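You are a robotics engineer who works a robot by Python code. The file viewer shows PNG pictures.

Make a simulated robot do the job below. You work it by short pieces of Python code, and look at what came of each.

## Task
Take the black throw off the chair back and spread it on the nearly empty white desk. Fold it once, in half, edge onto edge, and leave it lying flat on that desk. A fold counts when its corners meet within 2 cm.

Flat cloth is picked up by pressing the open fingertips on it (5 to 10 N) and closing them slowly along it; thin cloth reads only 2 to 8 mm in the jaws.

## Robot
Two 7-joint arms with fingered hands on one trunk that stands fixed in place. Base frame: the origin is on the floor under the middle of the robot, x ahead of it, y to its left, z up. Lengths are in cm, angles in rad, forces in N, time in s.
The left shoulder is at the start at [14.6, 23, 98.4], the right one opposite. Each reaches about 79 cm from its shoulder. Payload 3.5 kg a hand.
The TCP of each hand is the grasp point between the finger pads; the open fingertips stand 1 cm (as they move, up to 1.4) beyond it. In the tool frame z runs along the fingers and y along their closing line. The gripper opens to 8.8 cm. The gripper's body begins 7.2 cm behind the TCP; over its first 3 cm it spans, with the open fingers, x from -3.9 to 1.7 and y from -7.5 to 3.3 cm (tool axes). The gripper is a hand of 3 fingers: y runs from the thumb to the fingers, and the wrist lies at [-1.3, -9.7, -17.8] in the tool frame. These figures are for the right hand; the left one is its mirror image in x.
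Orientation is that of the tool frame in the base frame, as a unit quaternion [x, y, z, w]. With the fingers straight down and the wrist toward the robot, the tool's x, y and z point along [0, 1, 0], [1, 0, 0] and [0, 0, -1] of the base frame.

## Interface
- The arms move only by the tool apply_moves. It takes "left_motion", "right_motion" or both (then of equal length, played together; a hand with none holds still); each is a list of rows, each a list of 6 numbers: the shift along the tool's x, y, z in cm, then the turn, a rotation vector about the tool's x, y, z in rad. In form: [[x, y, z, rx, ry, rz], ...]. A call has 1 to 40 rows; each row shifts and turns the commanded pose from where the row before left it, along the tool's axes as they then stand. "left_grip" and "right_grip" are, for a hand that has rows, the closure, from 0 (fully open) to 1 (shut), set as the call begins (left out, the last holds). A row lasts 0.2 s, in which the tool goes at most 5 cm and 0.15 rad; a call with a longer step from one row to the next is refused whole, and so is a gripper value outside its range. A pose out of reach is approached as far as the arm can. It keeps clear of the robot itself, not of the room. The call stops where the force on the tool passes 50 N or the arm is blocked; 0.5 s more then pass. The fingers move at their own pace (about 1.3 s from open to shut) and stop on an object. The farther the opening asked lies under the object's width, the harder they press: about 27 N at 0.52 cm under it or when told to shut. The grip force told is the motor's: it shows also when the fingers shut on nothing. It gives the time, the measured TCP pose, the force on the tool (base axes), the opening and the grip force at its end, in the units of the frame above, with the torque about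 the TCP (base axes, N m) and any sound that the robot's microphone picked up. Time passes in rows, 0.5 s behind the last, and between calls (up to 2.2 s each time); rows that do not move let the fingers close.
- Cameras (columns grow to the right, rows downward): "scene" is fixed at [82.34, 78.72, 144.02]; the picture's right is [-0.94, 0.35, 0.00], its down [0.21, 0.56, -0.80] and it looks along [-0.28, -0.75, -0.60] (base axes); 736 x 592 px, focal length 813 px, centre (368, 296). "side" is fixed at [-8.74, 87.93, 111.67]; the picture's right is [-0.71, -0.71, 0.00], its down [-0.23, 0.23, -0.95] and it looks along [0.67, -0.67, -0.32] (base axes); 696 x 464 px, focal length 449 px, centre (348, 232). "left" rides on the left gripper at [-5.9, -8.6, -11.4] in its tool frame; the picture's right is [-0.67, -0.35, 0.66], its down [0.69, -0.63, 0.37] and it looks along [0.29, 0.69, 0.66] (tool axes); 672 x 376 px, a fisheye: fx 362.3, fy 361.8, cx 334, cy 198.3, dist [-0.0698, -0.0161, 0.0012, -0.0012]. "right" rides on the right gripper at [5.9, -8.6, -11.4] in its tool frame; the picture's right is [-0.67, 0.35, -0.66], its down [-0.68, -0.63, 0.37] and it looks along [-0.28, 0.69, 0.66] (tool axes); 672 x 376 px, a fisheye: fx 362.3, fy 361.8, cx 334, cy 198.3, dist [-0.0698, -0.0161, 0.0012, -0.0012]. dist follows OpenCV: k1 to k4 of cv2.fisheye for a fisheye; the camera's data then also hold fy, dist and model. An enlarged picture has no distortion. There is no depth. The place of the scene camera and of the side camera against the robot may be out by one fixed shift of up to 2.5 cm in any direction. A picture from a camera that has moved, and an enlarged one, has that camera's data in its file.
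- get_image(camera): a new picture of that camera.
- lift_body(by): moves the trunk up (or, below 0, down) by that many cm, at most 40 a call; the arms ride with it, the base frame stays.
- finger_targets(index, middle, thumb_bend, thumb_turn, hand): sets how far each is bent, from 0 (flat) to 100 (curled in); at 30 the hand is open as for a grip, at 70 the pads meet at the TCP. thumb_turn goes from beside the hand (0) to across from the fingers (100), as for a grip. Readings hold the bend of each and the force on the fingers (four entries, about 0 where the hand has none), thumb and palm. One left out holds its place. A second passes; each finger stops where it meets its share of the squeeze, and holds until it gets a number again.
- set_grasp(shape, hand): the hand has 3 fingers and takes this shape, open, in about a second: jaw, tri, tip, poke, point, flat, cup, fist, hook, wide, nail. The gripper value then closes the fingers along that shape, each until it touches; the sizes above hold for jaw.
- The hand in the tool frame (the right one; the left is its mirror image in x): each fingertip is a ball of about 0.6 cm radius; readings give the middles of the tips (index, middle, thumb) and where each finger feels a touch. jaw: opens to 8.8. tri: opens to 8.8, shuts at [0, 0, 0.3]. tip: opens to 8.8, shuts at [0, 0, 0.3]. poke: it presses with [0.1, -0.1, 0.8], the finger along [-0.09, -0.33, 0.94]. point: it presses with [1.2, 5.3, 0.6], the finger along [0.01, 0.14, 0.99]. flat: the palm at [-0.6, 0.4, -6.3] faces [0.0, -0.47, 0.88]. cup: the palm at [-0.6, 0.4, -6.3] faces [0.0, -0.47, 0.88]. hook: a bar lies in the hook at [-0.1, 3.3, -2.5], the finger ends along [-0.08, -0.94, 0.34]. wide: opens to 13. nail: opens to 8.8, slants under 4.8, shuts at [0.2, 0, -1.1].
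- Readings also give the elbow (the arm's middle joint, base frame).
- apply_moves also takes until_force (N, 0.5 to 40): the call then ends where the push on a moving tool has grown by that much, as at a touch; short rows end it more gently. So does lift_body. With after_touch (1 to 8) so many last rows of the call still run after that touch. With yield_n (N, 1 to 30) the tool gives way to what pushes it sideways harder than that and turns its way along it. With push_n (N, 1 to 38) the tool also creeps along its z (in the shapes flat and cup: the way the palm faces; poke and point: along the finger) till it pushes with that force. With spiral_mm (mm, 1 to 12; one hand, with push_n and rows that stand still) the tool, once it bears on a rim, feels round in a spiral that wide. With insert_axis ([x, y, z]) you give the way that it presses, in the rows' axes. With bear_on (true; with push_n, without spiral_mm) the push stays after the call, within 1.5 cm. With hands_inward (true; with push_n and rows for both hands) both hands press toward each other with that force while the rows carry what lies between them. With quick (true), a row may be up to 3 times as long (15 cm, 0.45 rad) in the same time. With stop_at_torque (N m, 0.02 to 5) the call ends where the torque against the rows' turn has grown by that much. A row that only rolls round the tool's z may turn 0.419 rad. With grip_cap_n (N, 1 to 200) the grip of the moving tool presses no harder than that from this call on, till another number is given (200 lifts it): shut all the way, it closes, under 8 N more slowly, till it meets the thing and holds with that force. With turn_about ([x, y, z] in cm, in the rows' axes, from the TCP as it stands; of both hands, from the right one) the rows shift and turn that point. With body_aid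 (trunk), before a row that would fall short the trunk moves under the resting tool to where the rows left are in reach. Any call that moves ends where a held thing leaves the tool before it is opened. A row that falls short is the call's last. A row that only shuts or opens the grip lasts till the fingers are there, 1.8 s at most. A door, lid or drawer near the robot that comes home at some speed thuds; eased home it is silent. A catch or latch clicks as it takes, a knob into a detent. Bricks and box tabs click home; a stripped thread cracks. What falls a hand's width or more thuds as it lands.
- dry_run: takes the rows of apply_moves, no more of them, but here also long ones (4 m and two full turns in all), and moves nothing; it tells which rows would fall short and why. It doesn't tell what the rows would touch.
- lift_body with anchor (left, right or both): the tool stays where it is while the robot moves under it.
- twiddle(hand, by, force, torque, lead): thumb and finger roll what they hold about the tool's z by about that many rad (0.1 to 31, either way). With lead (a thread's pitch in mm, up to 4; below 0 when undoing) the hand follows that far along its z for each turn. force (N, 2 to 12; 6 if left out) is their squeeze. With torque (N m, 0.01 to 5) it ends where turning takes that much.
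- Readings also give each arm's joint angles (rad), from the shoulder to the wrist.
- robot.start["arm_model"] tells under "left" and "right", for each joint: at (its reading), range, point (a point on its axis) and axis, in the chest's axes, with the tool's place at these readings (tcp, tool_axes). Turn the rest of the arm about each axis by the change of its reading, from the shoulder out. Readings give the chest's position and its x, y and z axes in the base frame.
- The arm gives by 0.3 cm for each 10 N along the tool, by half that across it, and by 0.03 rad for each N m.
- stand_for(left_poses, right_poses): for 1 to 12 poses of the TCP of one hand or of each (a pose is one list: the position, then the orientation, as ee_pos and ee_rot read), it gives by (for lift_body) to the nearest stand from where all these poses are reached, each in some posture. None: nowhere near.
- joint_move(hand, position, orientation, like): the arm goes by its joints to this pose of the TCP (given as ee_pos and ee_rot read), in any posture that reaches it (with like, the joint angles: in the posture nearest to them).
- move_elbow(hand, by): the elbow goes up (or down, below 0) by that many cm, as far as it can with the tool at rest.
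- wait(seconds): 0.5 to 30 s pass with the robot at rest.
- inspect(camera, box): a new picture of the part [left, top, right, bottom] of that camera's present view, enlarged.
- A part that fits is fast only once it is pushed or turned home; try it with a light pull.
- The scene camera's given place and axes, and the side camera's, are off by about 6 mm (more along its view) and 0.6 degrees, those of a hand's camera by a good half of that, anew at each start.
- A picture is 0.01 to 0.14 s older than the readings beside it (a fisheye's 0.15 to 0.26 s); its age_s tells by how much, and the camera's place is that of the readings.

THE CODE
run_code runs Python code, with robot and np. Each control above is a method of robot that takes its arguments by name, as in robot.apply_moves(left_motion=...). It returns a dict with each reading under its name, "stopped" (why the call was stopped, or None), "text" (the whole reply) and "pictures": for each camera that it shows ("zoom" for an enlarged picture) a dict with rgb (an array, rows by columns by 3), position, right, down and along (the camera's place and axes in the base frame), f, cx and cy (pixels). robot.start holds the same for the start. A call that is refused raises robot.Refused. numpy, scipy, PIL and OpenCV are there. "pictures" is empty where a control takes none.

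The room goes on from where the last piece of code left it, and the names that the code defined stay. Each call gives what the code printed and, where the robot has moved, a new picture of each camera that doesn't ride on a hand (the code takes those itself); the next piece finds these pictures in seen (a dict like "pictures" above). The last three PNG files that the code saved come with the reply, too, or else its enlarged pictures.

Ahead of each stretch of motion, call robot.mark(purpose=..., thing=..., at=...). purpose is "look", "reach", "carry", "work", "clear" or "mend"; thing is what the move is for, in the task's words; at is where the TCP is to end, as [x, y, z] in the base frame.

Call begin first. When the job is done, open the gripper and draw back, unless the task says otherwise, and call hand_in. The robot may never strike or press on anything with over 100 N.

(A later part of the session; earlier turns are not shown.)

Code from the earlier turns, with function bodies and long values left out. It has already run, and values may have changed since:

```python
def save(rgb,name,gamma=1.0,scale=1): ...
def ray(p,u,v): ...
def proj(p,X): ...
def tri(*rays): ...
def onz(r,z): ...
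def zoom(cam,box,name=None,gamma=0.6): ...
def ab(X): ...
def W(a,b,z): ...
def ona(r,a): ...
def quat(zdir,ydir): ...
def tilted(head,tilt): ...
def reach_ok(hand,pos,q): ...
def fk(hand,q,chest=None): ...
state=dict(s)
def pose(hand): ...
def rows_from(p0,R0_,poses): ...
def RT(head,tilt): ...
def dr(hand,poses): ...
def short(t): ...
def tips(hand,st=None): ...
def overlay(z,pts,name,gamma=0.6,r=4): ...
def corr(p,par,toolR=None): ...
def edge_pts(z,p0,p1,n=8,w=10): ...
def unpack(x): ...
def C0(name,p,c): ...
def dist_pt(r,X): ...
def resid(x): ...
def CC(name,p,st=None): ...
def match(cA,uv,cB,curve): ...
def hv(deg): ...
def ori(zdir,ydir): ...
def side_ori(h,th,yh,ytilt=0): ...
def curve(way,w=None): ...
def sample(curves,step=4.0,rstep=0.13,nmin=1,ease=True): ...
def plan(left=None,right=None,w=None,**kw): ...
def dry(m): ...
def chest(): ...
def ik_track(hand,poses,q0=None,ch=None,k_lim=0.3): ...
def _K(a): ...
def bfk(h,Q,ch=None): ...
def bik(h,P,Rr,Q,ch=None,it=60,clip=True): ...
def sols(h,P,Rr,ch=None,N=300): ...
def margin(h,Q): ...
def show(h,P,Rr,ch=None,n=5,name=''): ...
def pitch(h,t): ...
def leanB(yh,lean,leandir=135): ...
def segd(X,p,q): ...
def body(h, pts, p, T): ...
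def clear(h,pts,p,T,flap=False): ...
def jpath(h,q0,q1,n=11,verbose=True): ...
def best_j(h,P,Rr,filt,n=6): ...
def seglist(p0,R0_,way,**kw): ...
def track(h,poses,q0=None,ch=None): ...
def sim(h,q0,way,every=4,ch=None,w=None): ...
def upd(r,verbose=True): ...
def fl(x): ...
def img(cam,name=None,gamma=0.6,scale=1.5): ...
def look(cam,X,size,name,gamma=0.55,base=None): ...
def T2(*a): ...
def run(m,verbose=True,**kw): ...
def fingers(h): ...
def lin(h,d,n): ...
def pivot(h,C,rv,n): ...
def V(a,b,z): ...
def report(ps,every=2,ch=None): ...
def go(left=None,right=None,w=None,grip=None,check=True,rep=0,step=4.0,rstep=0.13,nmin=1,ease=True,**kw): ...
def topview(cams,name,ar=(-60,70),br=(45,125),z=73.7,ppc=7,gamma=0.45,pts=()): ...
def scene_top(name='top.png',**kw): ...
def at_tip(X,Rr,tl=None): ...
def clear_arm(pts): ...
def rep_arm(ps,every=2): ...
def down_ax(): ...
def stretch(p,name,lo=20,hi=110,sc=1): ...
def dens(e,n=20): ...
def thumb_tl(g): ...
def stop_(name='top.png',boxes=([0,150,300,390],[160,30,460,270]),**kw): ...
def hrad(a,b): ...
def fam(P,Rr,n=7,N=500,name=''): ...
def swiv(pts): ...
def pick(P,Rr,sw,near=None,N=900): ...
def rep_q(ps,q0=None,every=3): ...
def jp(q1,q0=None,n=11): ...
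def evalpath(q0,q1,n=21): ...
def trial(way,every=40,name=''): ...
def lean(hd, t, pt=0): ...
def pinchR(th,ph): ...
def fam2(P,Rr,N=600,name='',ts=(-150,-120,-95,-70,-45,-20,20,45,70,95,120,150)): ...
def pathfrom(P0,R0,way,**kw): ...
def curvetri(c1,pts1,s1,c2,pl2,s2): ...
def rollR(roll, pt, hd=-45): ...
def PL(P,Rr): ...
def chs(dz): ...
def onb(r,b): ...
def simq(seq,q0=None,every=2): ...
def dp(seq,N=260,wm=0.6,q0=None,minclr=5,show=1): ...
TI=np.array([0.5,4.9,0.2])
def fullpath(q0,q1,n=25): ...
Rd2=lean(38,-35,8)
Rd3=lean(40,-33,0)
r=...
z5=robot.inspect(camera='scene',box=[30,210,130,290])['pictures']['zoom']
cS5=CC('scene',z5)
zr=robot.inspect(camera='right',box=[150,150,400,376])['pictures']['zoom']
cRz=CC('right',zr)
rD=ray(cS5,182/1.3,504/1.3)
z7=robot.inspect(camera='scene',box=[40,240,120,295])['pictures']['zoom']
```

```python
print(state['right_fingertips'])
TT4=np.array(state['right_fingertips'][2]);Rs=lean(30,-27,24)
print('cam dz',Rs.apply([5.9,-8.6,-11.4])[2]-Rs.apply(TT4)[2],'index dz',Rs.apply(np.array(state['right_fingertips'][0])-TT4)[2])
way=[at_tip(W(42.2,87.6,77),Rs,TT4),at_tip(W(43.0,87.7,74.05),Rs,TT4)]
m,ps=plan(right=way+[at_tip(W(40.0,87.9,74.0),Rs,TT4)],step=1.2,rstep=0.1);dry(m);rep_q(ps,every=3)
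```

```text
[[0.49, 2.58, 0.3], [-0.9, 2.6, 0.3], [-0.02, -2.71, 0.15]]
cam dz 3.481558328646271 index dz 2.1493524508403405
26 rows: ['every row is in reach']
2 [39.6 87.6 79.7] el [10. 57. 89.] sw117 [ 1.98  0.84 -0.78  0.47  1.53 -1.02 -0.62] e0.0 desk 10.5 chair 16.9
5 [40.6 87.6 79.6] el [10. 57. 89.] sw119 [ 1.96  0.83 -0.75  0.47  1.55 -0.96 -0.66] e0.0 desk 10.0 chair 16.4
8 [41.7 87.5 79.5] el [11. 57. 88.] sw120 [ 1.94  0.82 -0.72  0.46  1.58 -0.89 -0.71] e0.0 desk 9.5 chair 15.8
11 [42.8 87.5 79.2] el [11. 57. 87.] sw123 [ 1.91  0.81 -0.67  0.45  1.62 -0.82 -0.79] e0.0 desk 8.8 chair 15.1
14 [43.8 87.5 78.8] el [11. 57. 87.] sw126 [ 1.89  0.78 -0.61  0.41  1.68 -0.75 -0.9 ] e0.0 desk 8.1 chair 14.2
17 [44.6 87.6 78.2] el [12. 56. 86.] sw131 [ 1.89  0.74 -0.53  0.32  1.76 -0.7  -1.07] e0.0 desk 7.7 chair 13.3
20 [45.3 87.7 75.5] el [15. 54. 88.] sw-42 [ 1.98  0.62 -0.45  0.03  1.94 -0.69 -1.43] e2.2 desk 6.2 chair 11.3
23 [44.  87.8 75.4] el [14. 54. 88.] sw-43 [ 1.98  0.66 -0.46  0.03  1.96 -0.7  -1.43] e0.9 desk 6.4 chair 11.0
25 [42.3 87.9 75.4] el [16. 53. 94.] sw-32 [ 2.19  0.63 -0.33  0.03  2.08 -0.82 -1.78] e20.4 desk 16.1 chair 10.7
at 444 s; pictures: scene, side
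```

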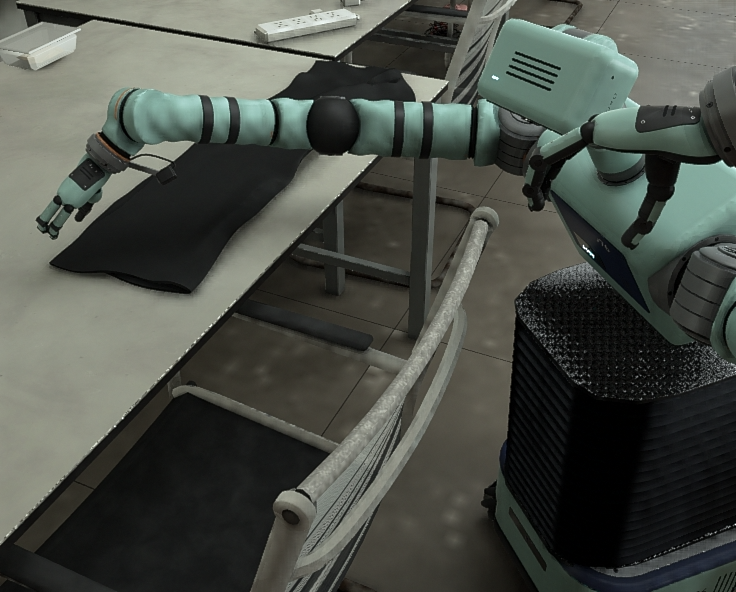

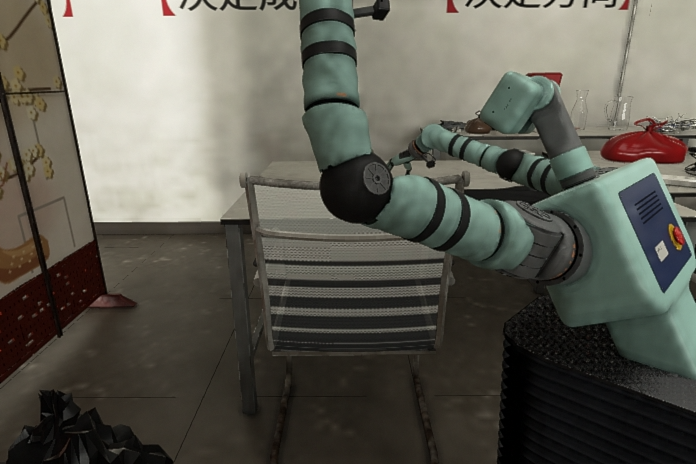

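```python
for hd,t_,pt_ in [(-8,0,38),(5,-12,35),(15,-20,32),(0,-8,42)]:
    Rs=lean(hd,t_,pt_)
    print(hd,t_,pt_,'cam',ab(W(40,87.3,74)+Rs.apply(np.array([5.9,-8.6,-11.4])-TT4)))
    way=[at_tip(W(41.5,87,77.5),Rs,TT4),at_tip(W(42.8,87.1,74.05),Rs,TT4),at_tip(W(40.0,87.4,74.0),Rs,TT4)]
    m,ps=plan(right=way,step=1.5,rstep=0.12);dry(m);rep_q(ps,every=5)
```

```text
-8 0 38 cam [37.7 74.3 79.5]
33 rows: ['every row is in reach']
4 [38.8 87.7 79.7] el [ 8. 58. 88.] sw114 [ 1.92  0.91 -0.81  0.63  1.46 -1.   -0.4 ] e0.0 desk 9.4 chair 16.6
9 [39.2 87.8 79.7] el [ 7. 58. 87.] sw112 [ 1.86  0.96 -0.82  0.75  1.36 -0.89 -0.16] e0.0 desk 8.3 chair 15.9
14 [40.  88.  79.6] el [ 6. 59. 86.] sw110 [ 1.82  0.97 -0.83  0.82  1.19 -0.77  0.15] e0.0 desk 7.2 chair 15.5
19 [41.1 88.3 79.5] el [ 6. 59. 85.] sw111 [ 1.78  0.95 -0.81  0.86  0.94 -0.7   0.5 ] e0.0 desk 6.1 chair 15.5
24 [42.4 88.6 79.3] el [ 7. 58. 84.] sw114 [ 1.75  0.89 -0.74  0.85  0.68 -0.69  0.84] e0.0 desk 4.8 chair 14.9
29 [44.  88.7 75.8] el [ 9. 57. 82.] sw116 [ 1.73  0.8  -0.74  0.72  0.51 -0.59  0.94] e0.0 desk 3.5 chair 11.2
32 [41.2 89.  75.8] el [ 6. 58. 81.] sw114 [ 1.65  0.9  -0.71  0.88  0.54 -0.64  0.98] e0.0 desk 2.6 chair 11.8
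5 -12 35 cam [35.1 74.4 77.5]
29 rows: ['every row is in reach']
4 [38.9 87.7 79.7] el [ 8. 58. 88.] sw115 [ 1.9   0.92 -0.79  0.65  1.48 -0.98 -0.44] e0.0 desk 9.0 chair 16.4
9 [39.6 87.7 79.7] el [ 6. 59. 86.] sw113 [ 1.82  0.97 -0.78  0.78  1.4  -0.82 -0.26] e0.0 desk 7.5 chair 15.3
14 [40.9 87.8 79.6] el [ 5. 59. 85.] sw112 [ 1.76  0.98 -0.77  0.85  1.24 -0.64 -0.03] e0.0 desk 6.0 chair 14.3
19 [42.4 87.9 79.5] el [ 5. 59. 83.] sw114 [ 1.7   0.94 -0.72  0.87  0.95 -0.5   0.27] e0.0 desk 4.3 chair 13.7
24 [44.3 88.1 76.4] el [ 8. 58. 81.] sw118 [ 1.67  0.84 -0.67  0.77  0.73 -0.37  0.39] e0.0 desk 2.3 chair 11.0
28 [41.6 88.4 75.9] el [ 4. 58. 80.] sw117 [ 1.59  0.91 -0.63  0.89  0.72 -0.4   0.43] e0.0 desk 1.4 chair 10.2
15 -20 32 cam [33.3 75.  76.6]
25 rows: ['every row is in reach']
4 [39.3 87.5 79.7] el [ 8. 58. 88.] sw115 [ 1.89  0.92 -0.78  0.66  1.5  -0.96 -0.48] e0.0 desk 8.8 chair 16.2
9 [40.5 87.5 79.6] el [ 6. 59. 86.] sw114 [ 1.8   0.96 -0.75  0.78  1.44 -0.77 -0.38] e0.0 desk 6.9 chair 14.8
14 [42.2 87.5 79.5] el [ 5. 59. 84.] sw114 [ 1.73  0.95 -0.72  0.82  1.34 -0.54 -0.28] e0.0 desk 5.1 chair 13.3
19 [44.2 87.5 77.8] el [ 7. 58. 82.] sw116 [ 1.69  0.88 -0.7   0.76  1.28 -0.34 -0.28] e0.0 desk 3.5 chair 11.4
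24 [41.9 87.9 75.8] el [ 4. 58. 81.] sw114 [ 1.61  0.94 -0.69  0.84  1.27 -0.31 -0.26] e0.0 desk 2.2 chair 9.3
0 -8 42 cam [35.6 74.  76.8]
31 rows: ['every row is in reach']
4 [38.9 87.7 79.7] el [ 8. 58. 88.] sw114 [ 1.89  0.93 -0.79  0.67  1.47 -0.97 -0.42] e0.0 desk 8.9 chair 16.3
9 [39.4 87.7 79.7] el [ 5. 59. 86.] sw112 [ 1.81  0.99 -0.79  0.82  1.37 -0.81 -0.22] e0.0 desk 7.3 chair 15.1
14 [40.3 87.8 79.7] el [ 4. 59. 85.] sw111 [ 1.73  1.01 -0.77  0.91  1.16 -0.63  0.06] e0.0 desk 5.7 chair 13.9
19 [41.6 87.9 79.6] el [ 4. 59. 82.] sw115 [ 1.65  0.96 -0.67  0.95  0.8  -0.51  0.41] e0.0 desk 3.4 chair 13.2
24 [43.  88.1 79.4] el [ 6. 58. 79.] sw127 [ 1.58  0.84 -0.48  0.92  0.43 -0.46  0.65] e0.0 desk 0.9 chair 11.8
29 [42.6 88.3 76.1] el [ 6. 57. 78.] sw128 [ 1.53  0.81 -0.45  0.9   0.35 -0.39  0.67] e0.0 desk -0.8 chair 9.3
30 [41.4 88.5 76.1] el [ 4. 57. 78.] sw126 [ 1.49  0.85 -0.45  0.95  0.37 -0.41  0.68] e0.0 desk -1.1 chair 9.8
at 444 s; pictures: scene, side
```

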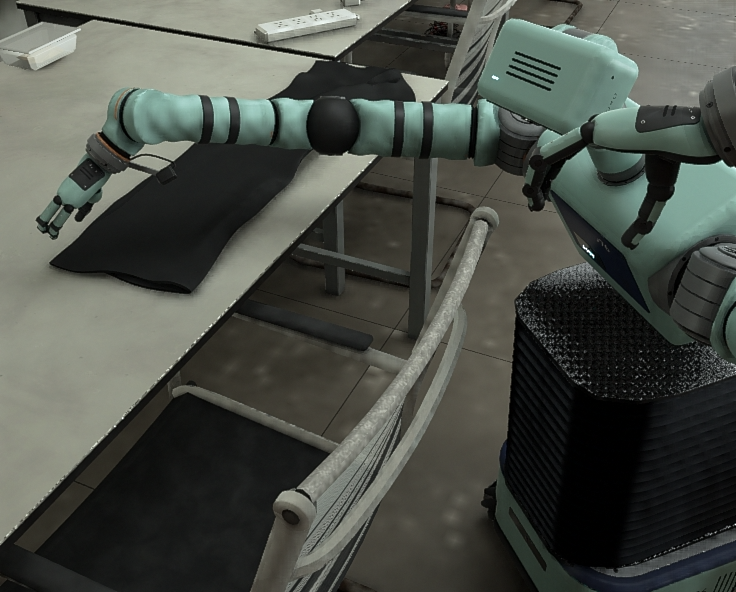

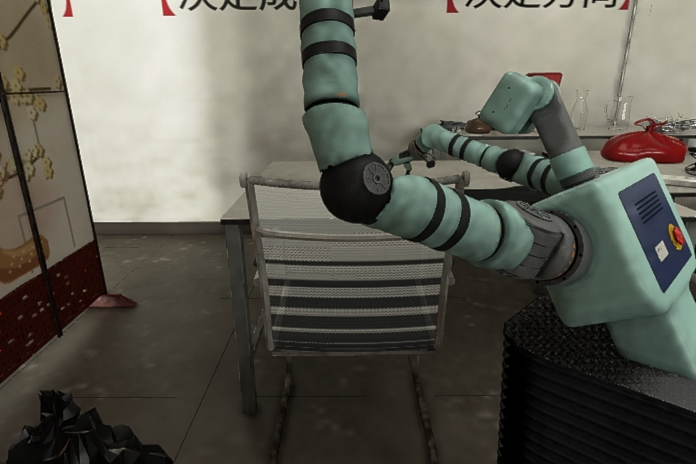

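```python
Rs=lean(43,-35,-5)
print('thumb dz',Rs.apply(np.array([0,-5,0.1])-TI)[2],'cam',ab(W(40,87.3,74)+Rs.apply(np.array([5.9,-8.6,-11.4])-TI)))
way=[at_tip(W(42.9,87.3,77),Rs,TI),at_tip(W(42.8,87.3,74.05),Rs,TI)]
m,ps=plan(right=way+[at_tip(W(40.0,87.4,74.0),Rs,TI)],step=1.2,rstep=0.1);dry(m);rep_q(ps,every=3)
robot.mark(purpose="mend",thing="top left corner of the black throw",at=fl(at_tip(W(40.2,87.4,74.0),Rs,TI)[0]))
r=go(right=way,step=1.2,rstep=0.1,grip=0.0);fingers('right')
z5=robot.inspect(camera='scene',box=[30,210,130,290])['pictures']['zoom'];cS5=CC('scene',z5);stretch(z5,'z2.png',0,110,1.3)
zr=robot.inspect(camera='right',box=[230,130,430,320])['pictures']['zoom'];cRz=CC('right',zr);stretch(zr,'r.png',5,120,1.4)
```

```text
thumb dz 0.8701784609524764 cam [27.8 75.2 81.1]
12 rows: ['every row is in reach']
2 [38.2 87.3 78.8] el [10. 57. 89.] sw114 [ 1.97  0.86 -0.83  0.54  1.49 -1.11 -0.54] e0.0 desk 10.2 chair 16.5
5 [38.  87.2 76.5] el [10. 57. 88.] sw112 [ 1.93  0.86 -0.86  0.57  1.46 -1.1  -0.52] e0.0 desk 9.2 chair 14.6
8 [37.6 87.2 74.7] el [ 9. 58. 87.] sw111 [ 1.88  0.88 -0.86  0.62  1.44 -1.07 -0.5 ] e0.0 desk 8.1 chair 12.9
11 [35.1 87.3 74.7] el [ 6. 59. 86.] sw109 [ 1.82  0.99 -0.85  0.79  1.46 -1.1  -0.43] e0.0 desk 7.3 chair 13.1
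stopped: None t 445.7
left [ 58.6  10.8 111.9] F [0.1, 0.3, 0.4] w 6.29 gf 0.0 q [ 2.44  1.72 -0.68  1.45  2.86 -2.2   0.76] elb [ 54.9 -14.8 100. ]
right [37.8 87.3 74.9] F [-0.7, 0.2, 0.1] w 8.3 gf 0.1 q [ 1.88  0.9  -0.85  0.66  1.44 -1.1  -0.48] elb [ 8.4 57.8 87.4]
["right joints allow a turn about the tool's z of: [1.745, 0.0]"]
right tips [array([42.7, 87.4, 74.2]), array([42.7, 88.6, 74.9]), array([32.7, 87. , 75.1])] ff [0.1, 0.0, 0.0, 0.0, 0.0, 0.0] bend [30.0, 30.0, 34.0, 97.0]
at 446 s; pictures: scene, side, z2.png, r.png
```

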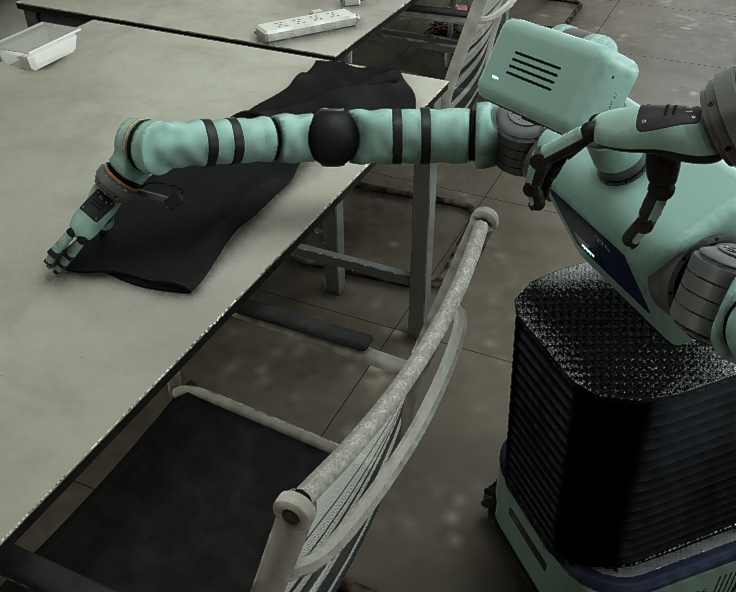

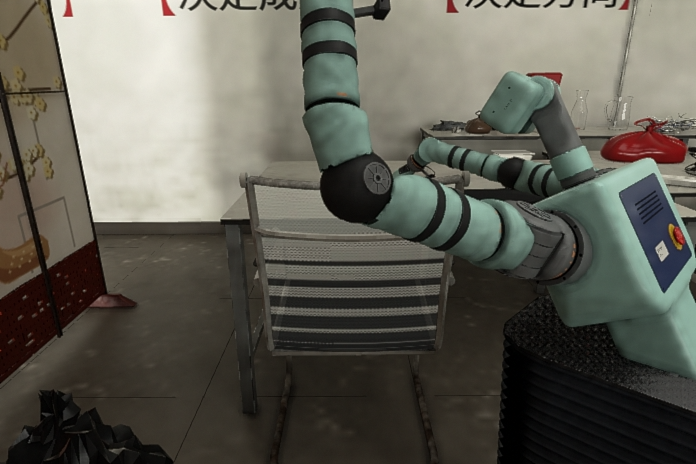

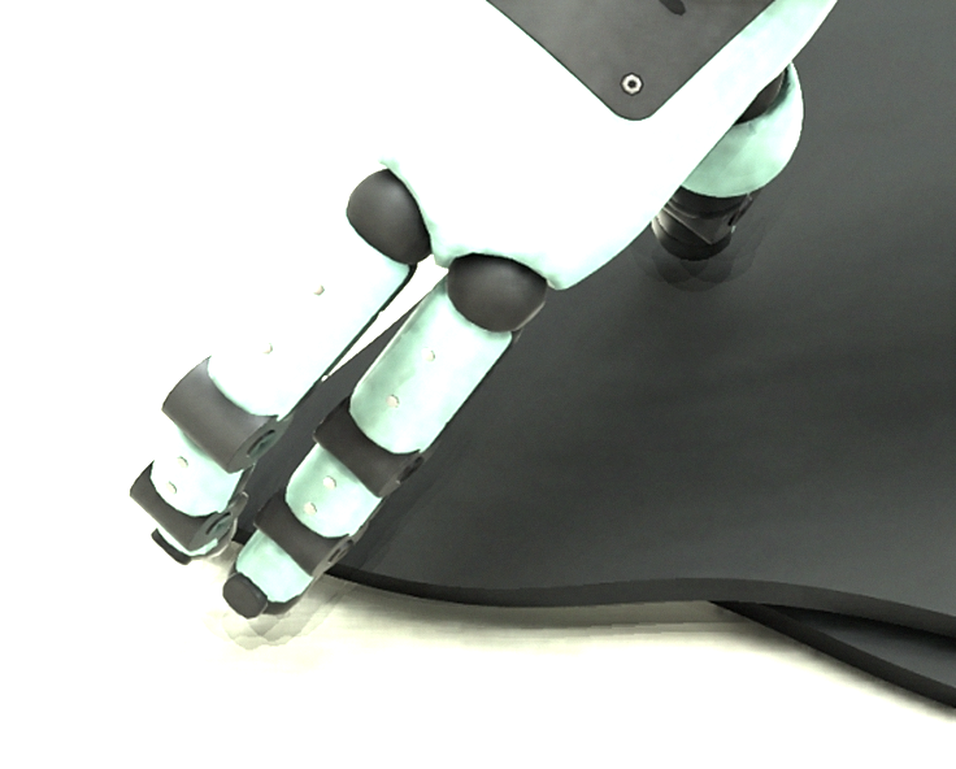

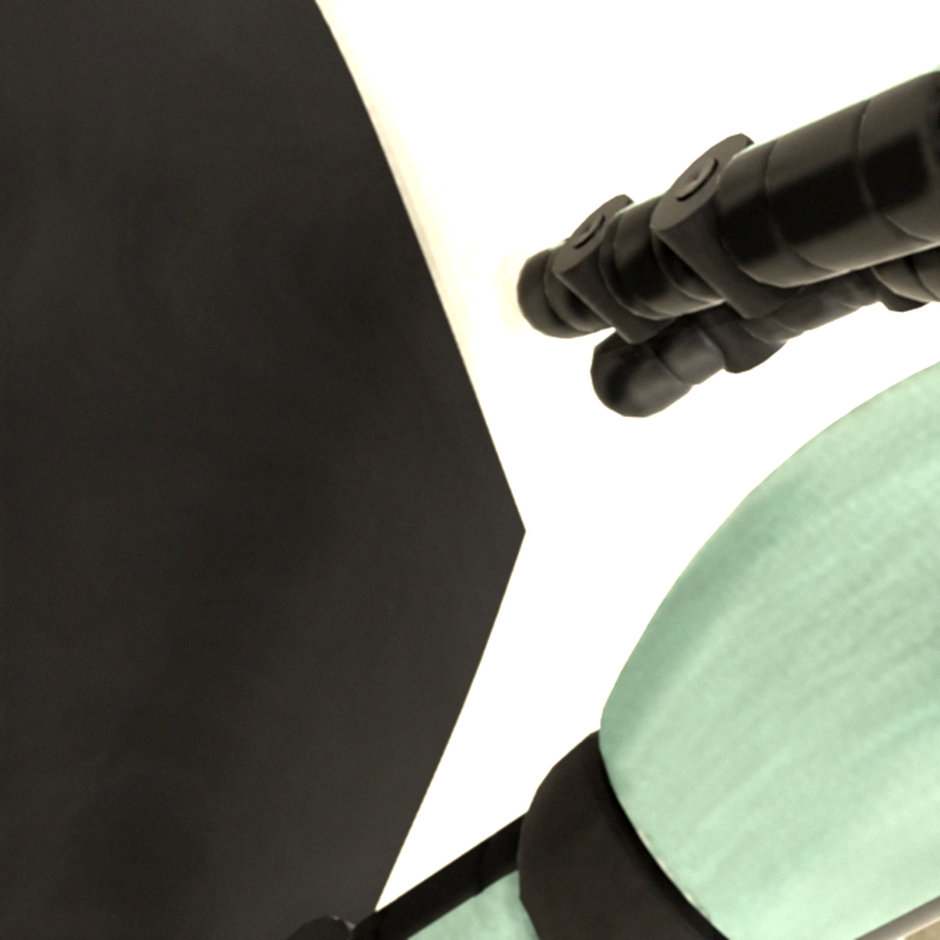

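```python
Rs=lean(43,-35,-7.5)
TIn=np.array(state['right_fingertips'][0])
r=go(right=[at_tip(W(42.2,87.4,73.9),Rs,TIn),at_tip(W(40.0,87.5,73.9),Rs,TIn)],step=0.45,ease=False,until_force=5);fingers('right')
z5=robot.inspect(camera='scene',box=[30,210,130,290])['pictures']['zoom'];cS5=CC('scene',z5);stretch(z5,'z2.png',0,110,1.3)
zr=robot.inspect(camera='right',box=[200,100,430,320])['pictures']['zoom'];cRz=CC('right',zr);stretch(zr,'r.png',5,90,1.4)
cL=look('left',W(37,86,75),25,'l.png')
```

```text
stopped: None t 449.0
left [ 58.6  10.8 111.9] F [-0.1, -0.9, 0.1] w 6.29 gf 0.1 q [ 2.44  1.72 -0.68  1.45  2.86 -2.2   0.76] elb [ 54.9 -14.8 100. ]
right [35.2 87.2 74.6] F [-0.1, -0.5, -0.1] w 8.3 gf 0.0 q [ 1.82  0.99 -0.85  0.82  1.43 -1.15 -0.36] elb [ 5.5 58.5 86.4]
["right joints allow a turn about the tool's z of: [1.92, -0.175]"]
right tips [array([40.1, 87.5, 73.8]), array([40. , 88.6, 74.5]), array([30.1, 86.7, 74.9])] ff [0.0, 0.0, 0.0, 0.0, 0.0, 0.0] bend [30.0, 30.0, 34.0, 97.0]
at 449 s; pictures: scene, side, z2.png, r.png, l.png
```

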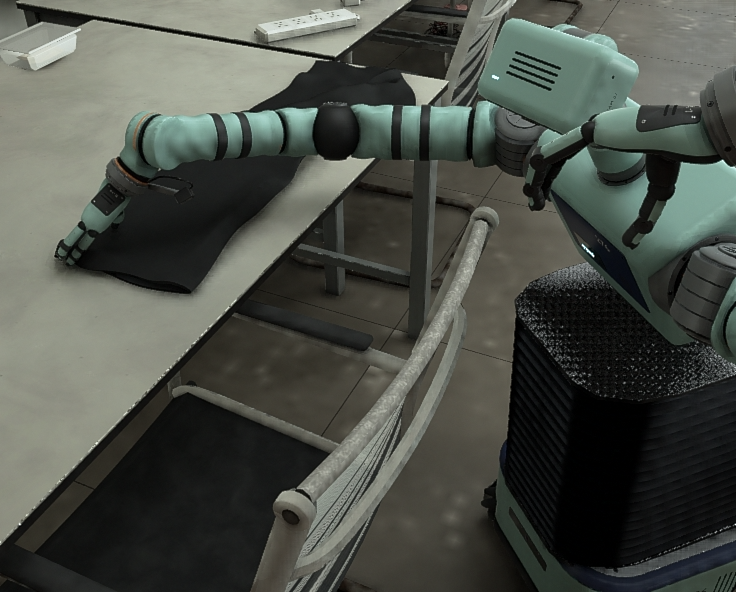

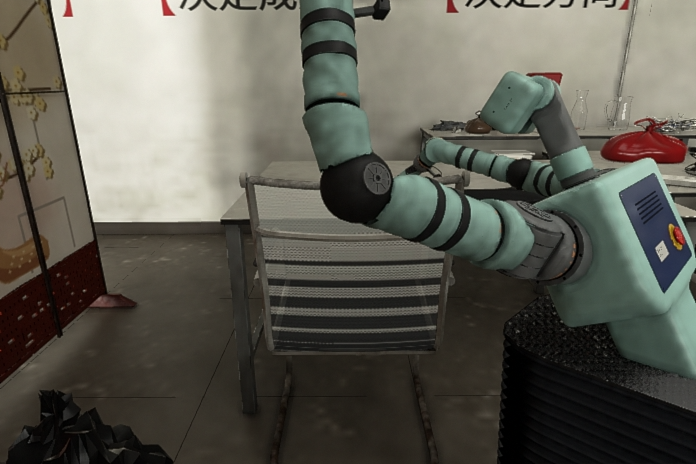

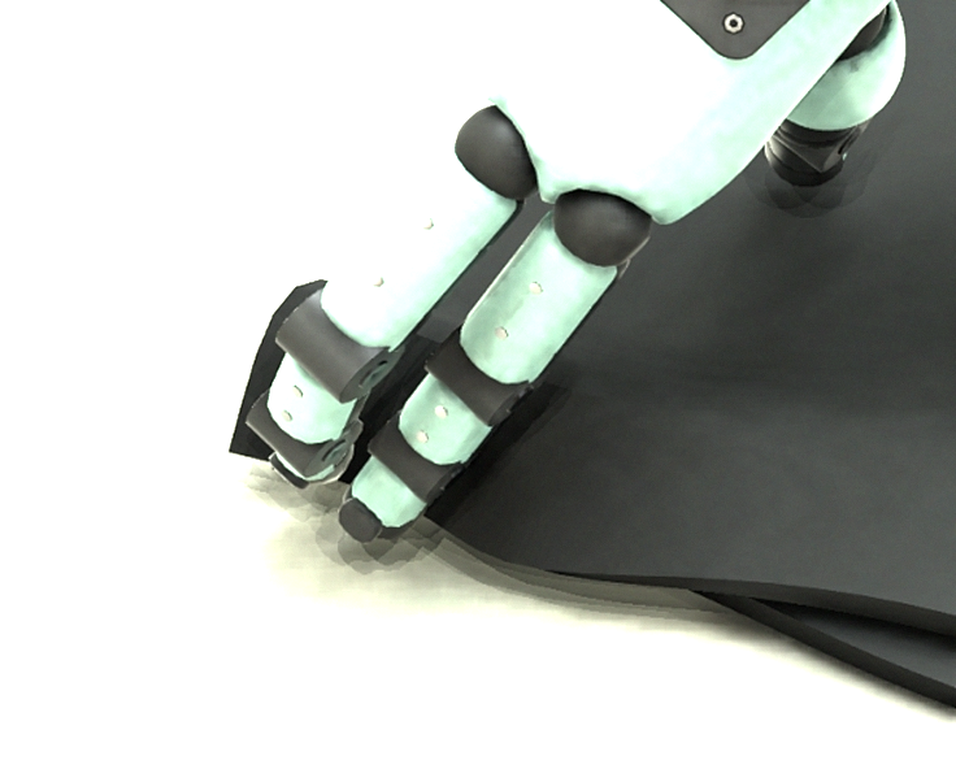

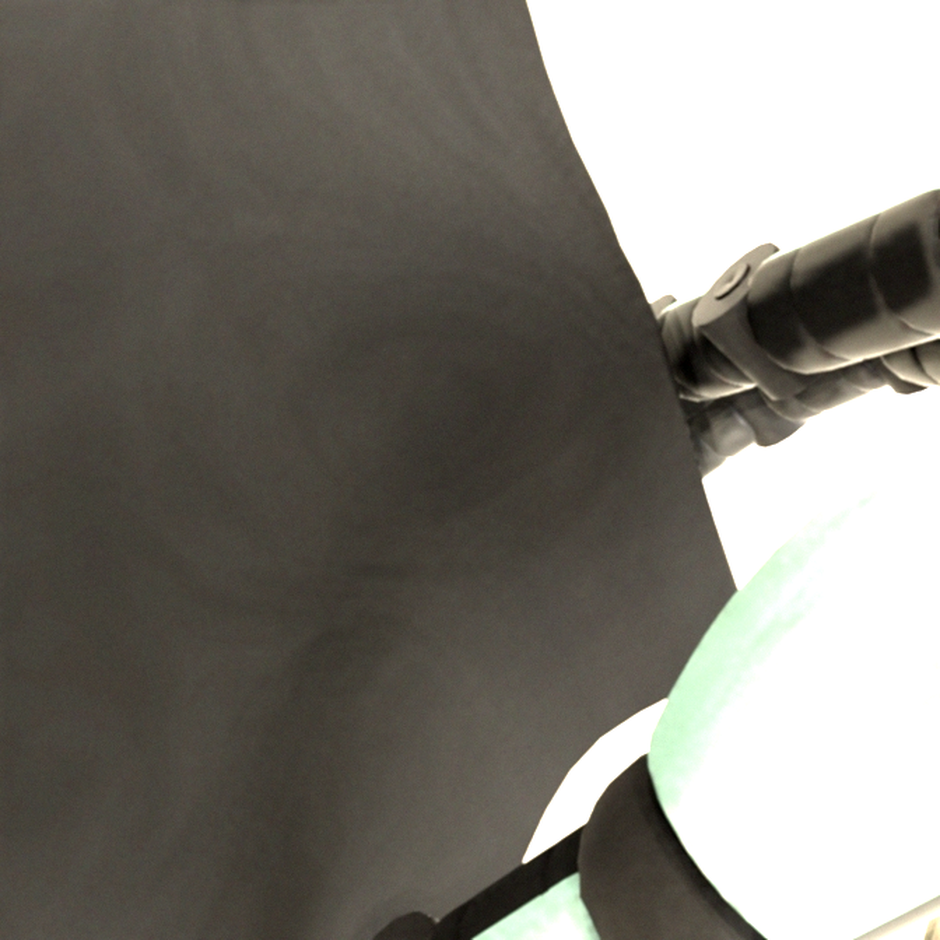

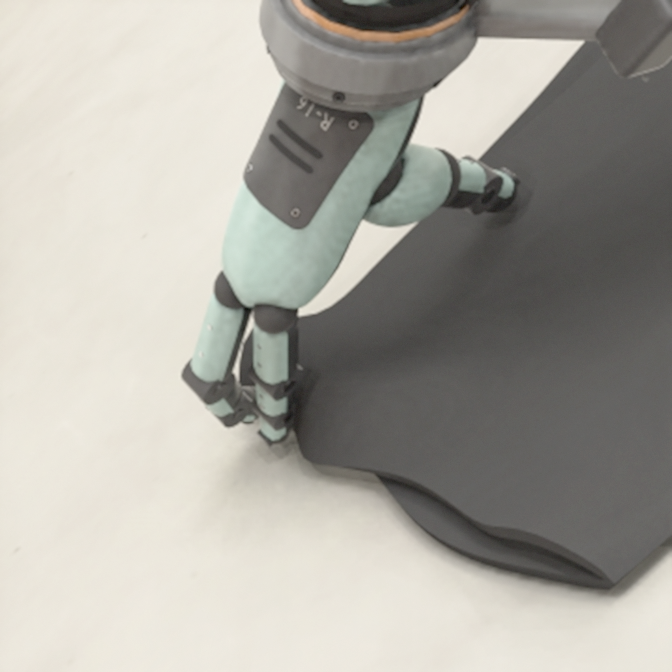

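```python
robot.mark(purpose="clear",thing="top left corner of the black throw",at=fl(W(36.5,85.5,81)))
r=go(right=[(pose('right')[0]+W(1.2,-0.2,1.2),Rs),(W(36.5,86,80.5),lean(40,-33,-3))],step=1.2);fingers('right')
z5=robot.inspect(camera='scene',box=[30,210,130,290])['pictures']['zoom'];cS5=CC('scene',z5);stretch(z5,'z2.png',0,110,1.3)
zr=robot.inspect(camera='right',box=[150,120,400,360])['pictures']['zoom'];cRz=CC('right',zr);stretch(zr,'r.png',5,90,1.4)
cL=look('left',W(37,86,75),25,'l.png')
```

```text
stopped: None t 450.8
left [ 58.6  10.8 111.9] F [1.1, -0.6, 0.1] w 6.29 gf 0.1 q [ 2.44  1.72 -0.68  1.45  2.86 -2.2   0.76] elb [ 54.9 -14.8 100. ]
right [36.4 85.9 80.5] F [-0.1, 0.1, 0.1] w 8.3 gf 0.1 q [ 1.91  1.   -0.8   0.82  1.48 -1.24 -0.32] elb [ 5.9 58.9 88.8]
["right joints allow a turn about the tool's z of: [1.92, -0.175]"]
right tips [array([41.4, 86.2, 80.1]), array([41.2, 87.4, 80.8]), array([31.3, 85.5, 80.4])] ff [0.0, 0.0, 0.0, 0.0, 0.0, 0.0] bend [30.0, 30.0, 34.0, 97.0]
at 451 s; pictures: scene, side, z2.png, r.png, l.png
```

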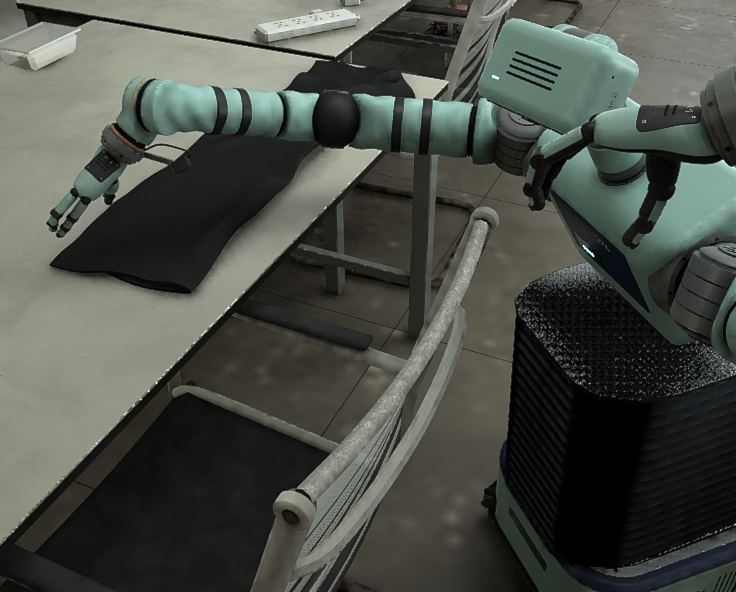

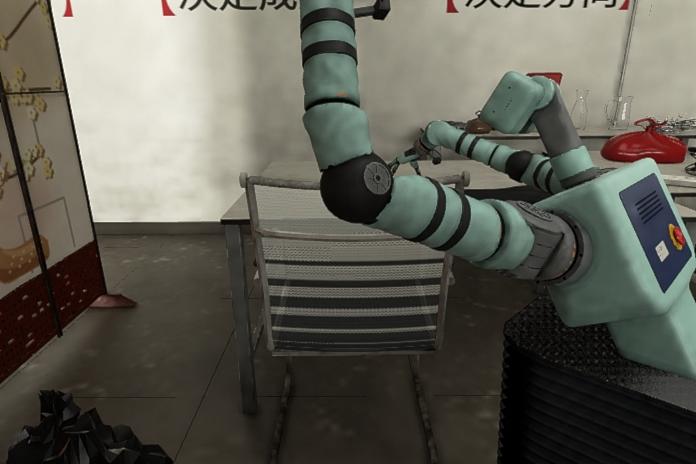

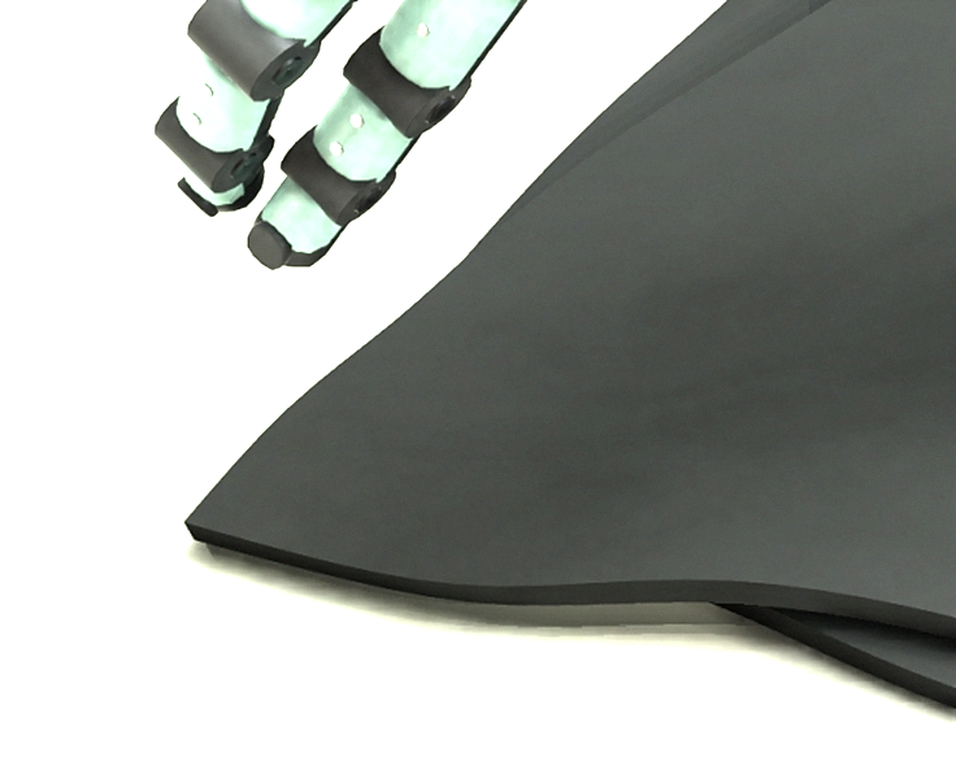

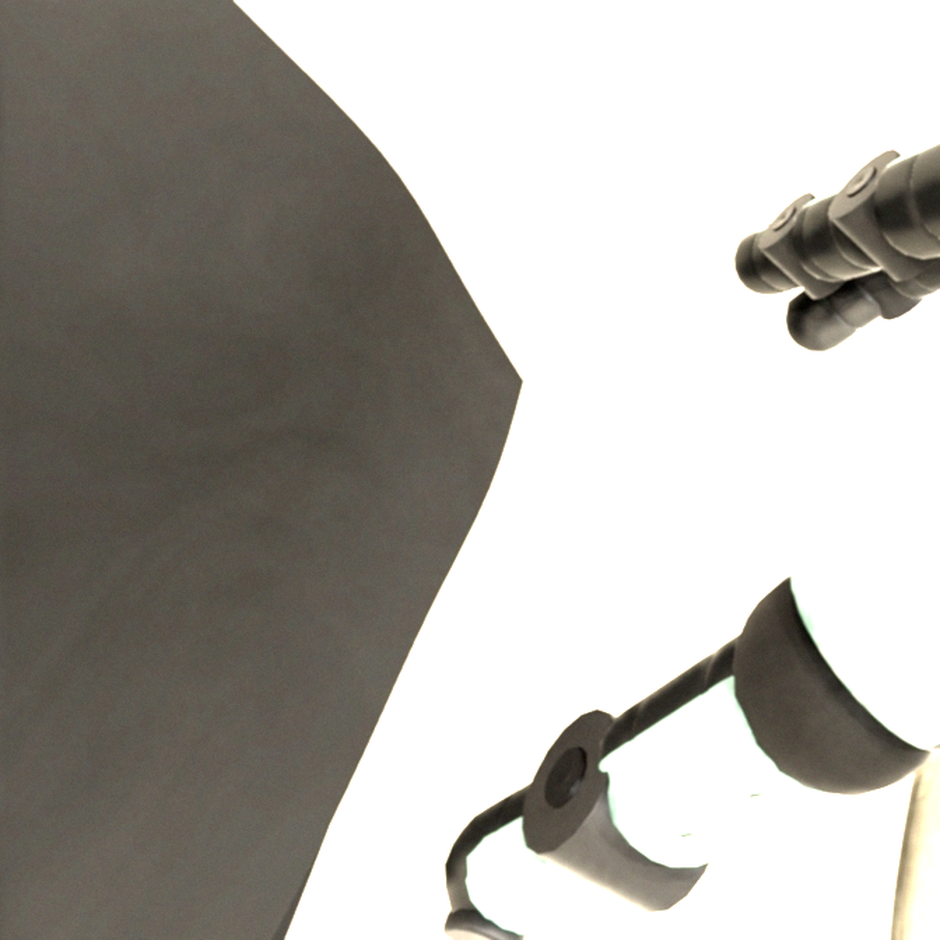

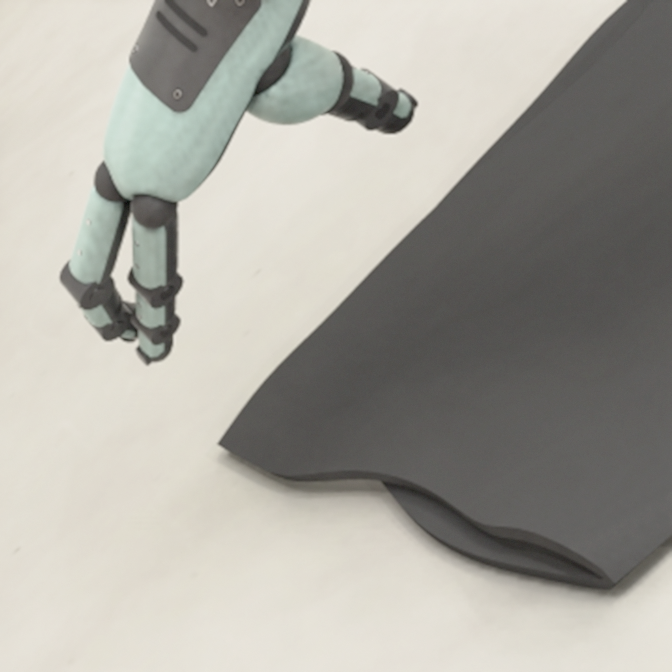

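```python
print(state.keys() if isinstance(state,dict) else type(state))
s1=robot.get_image(camera='scene'); s2=robot.get_image(camera='side')
from PIL import Image
stretch(s1['pictures']['scene'],'sc.png',0,160,1.5) if True else None
```

```text
dict_keys(['stopped', 'text', 'time_s', 'left_ee_pos', 'left_ee_rot', 'left_ft_force', 'left_torque', 'left_grip_width', 'left_grip_force', 'left_shape', 'left_bend', 'left_finger forces', 'left_fingertips', 'left_joint angles', 'left_elbow', 'right_ee_pos', 'right_ee_rot', 'right_ft_force', 'right_torque', 'right_grip_width', 'right_grip_force', 'right_shape', 'right_bend', 'right_finger forces', 'right_fingertips', 'right_joint angles', 'right_elbow', 'trunk travel left (down, up)', 'chest position', 'chest axes', 'pictures', 'arm_model', "right joints allow a turn about the tool's z of", 'stopped in row 10 (right hand)', 'stopped in row 7 (right hand)', 'stopped in row 1 (right hand)', 'left_mean force', 'right_mean force', 'stopped in row 5 (right hand)', 'stopped in row 9 (right hand)', "left joints allow a turn about the tool's z of", 'left hand out of reach, approached as far as the arm can', 'the left hand was carried 1.6 cm aside', 'right hand out of reach, approached as far as the arm can', 'the right forearm leant on something, up to 185 N', 'right_still pressing with', 'right_touch', 'stopped in row 4 (right hand)', 'stopped in row 8 (right hand)'])
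at 451 s; pictures: sc.png
```

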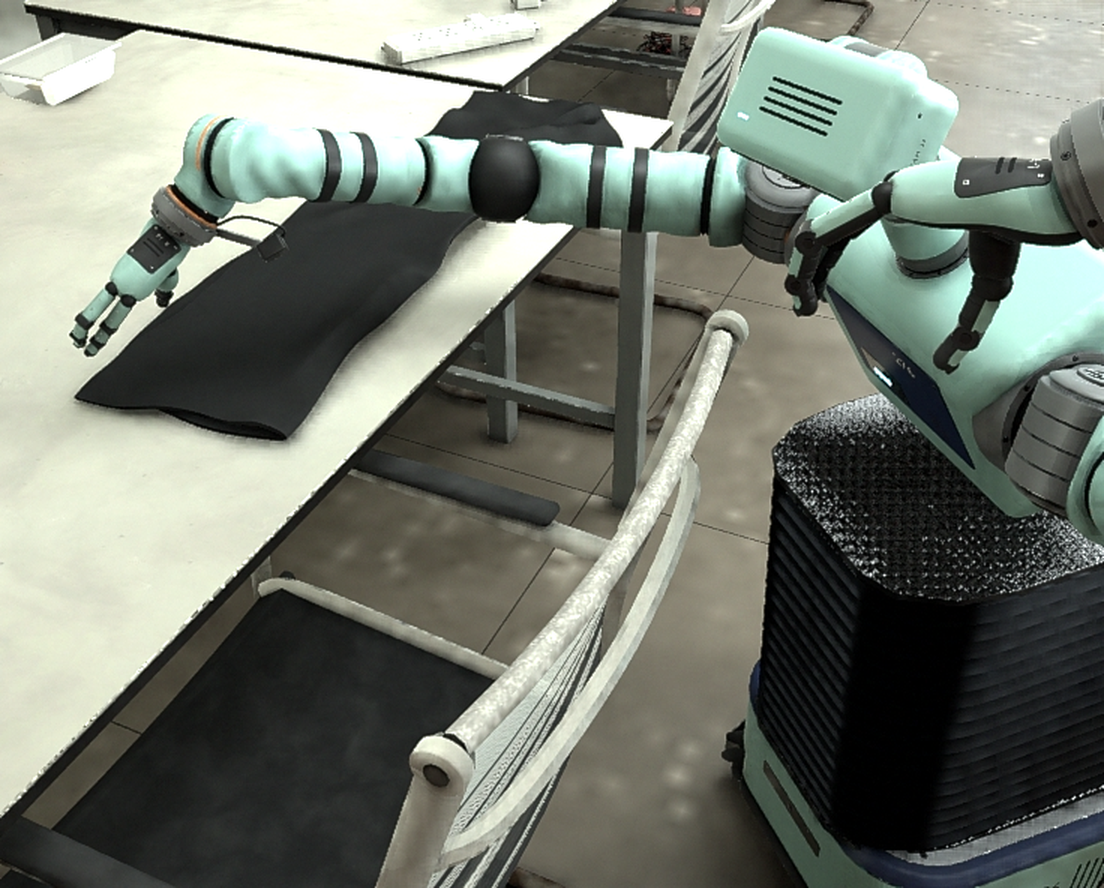

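```python
stretch(s2['pictures']['side'],'sd.png',0,160,1.6)
```

```text
at 451 s; pictures: sd.png
```

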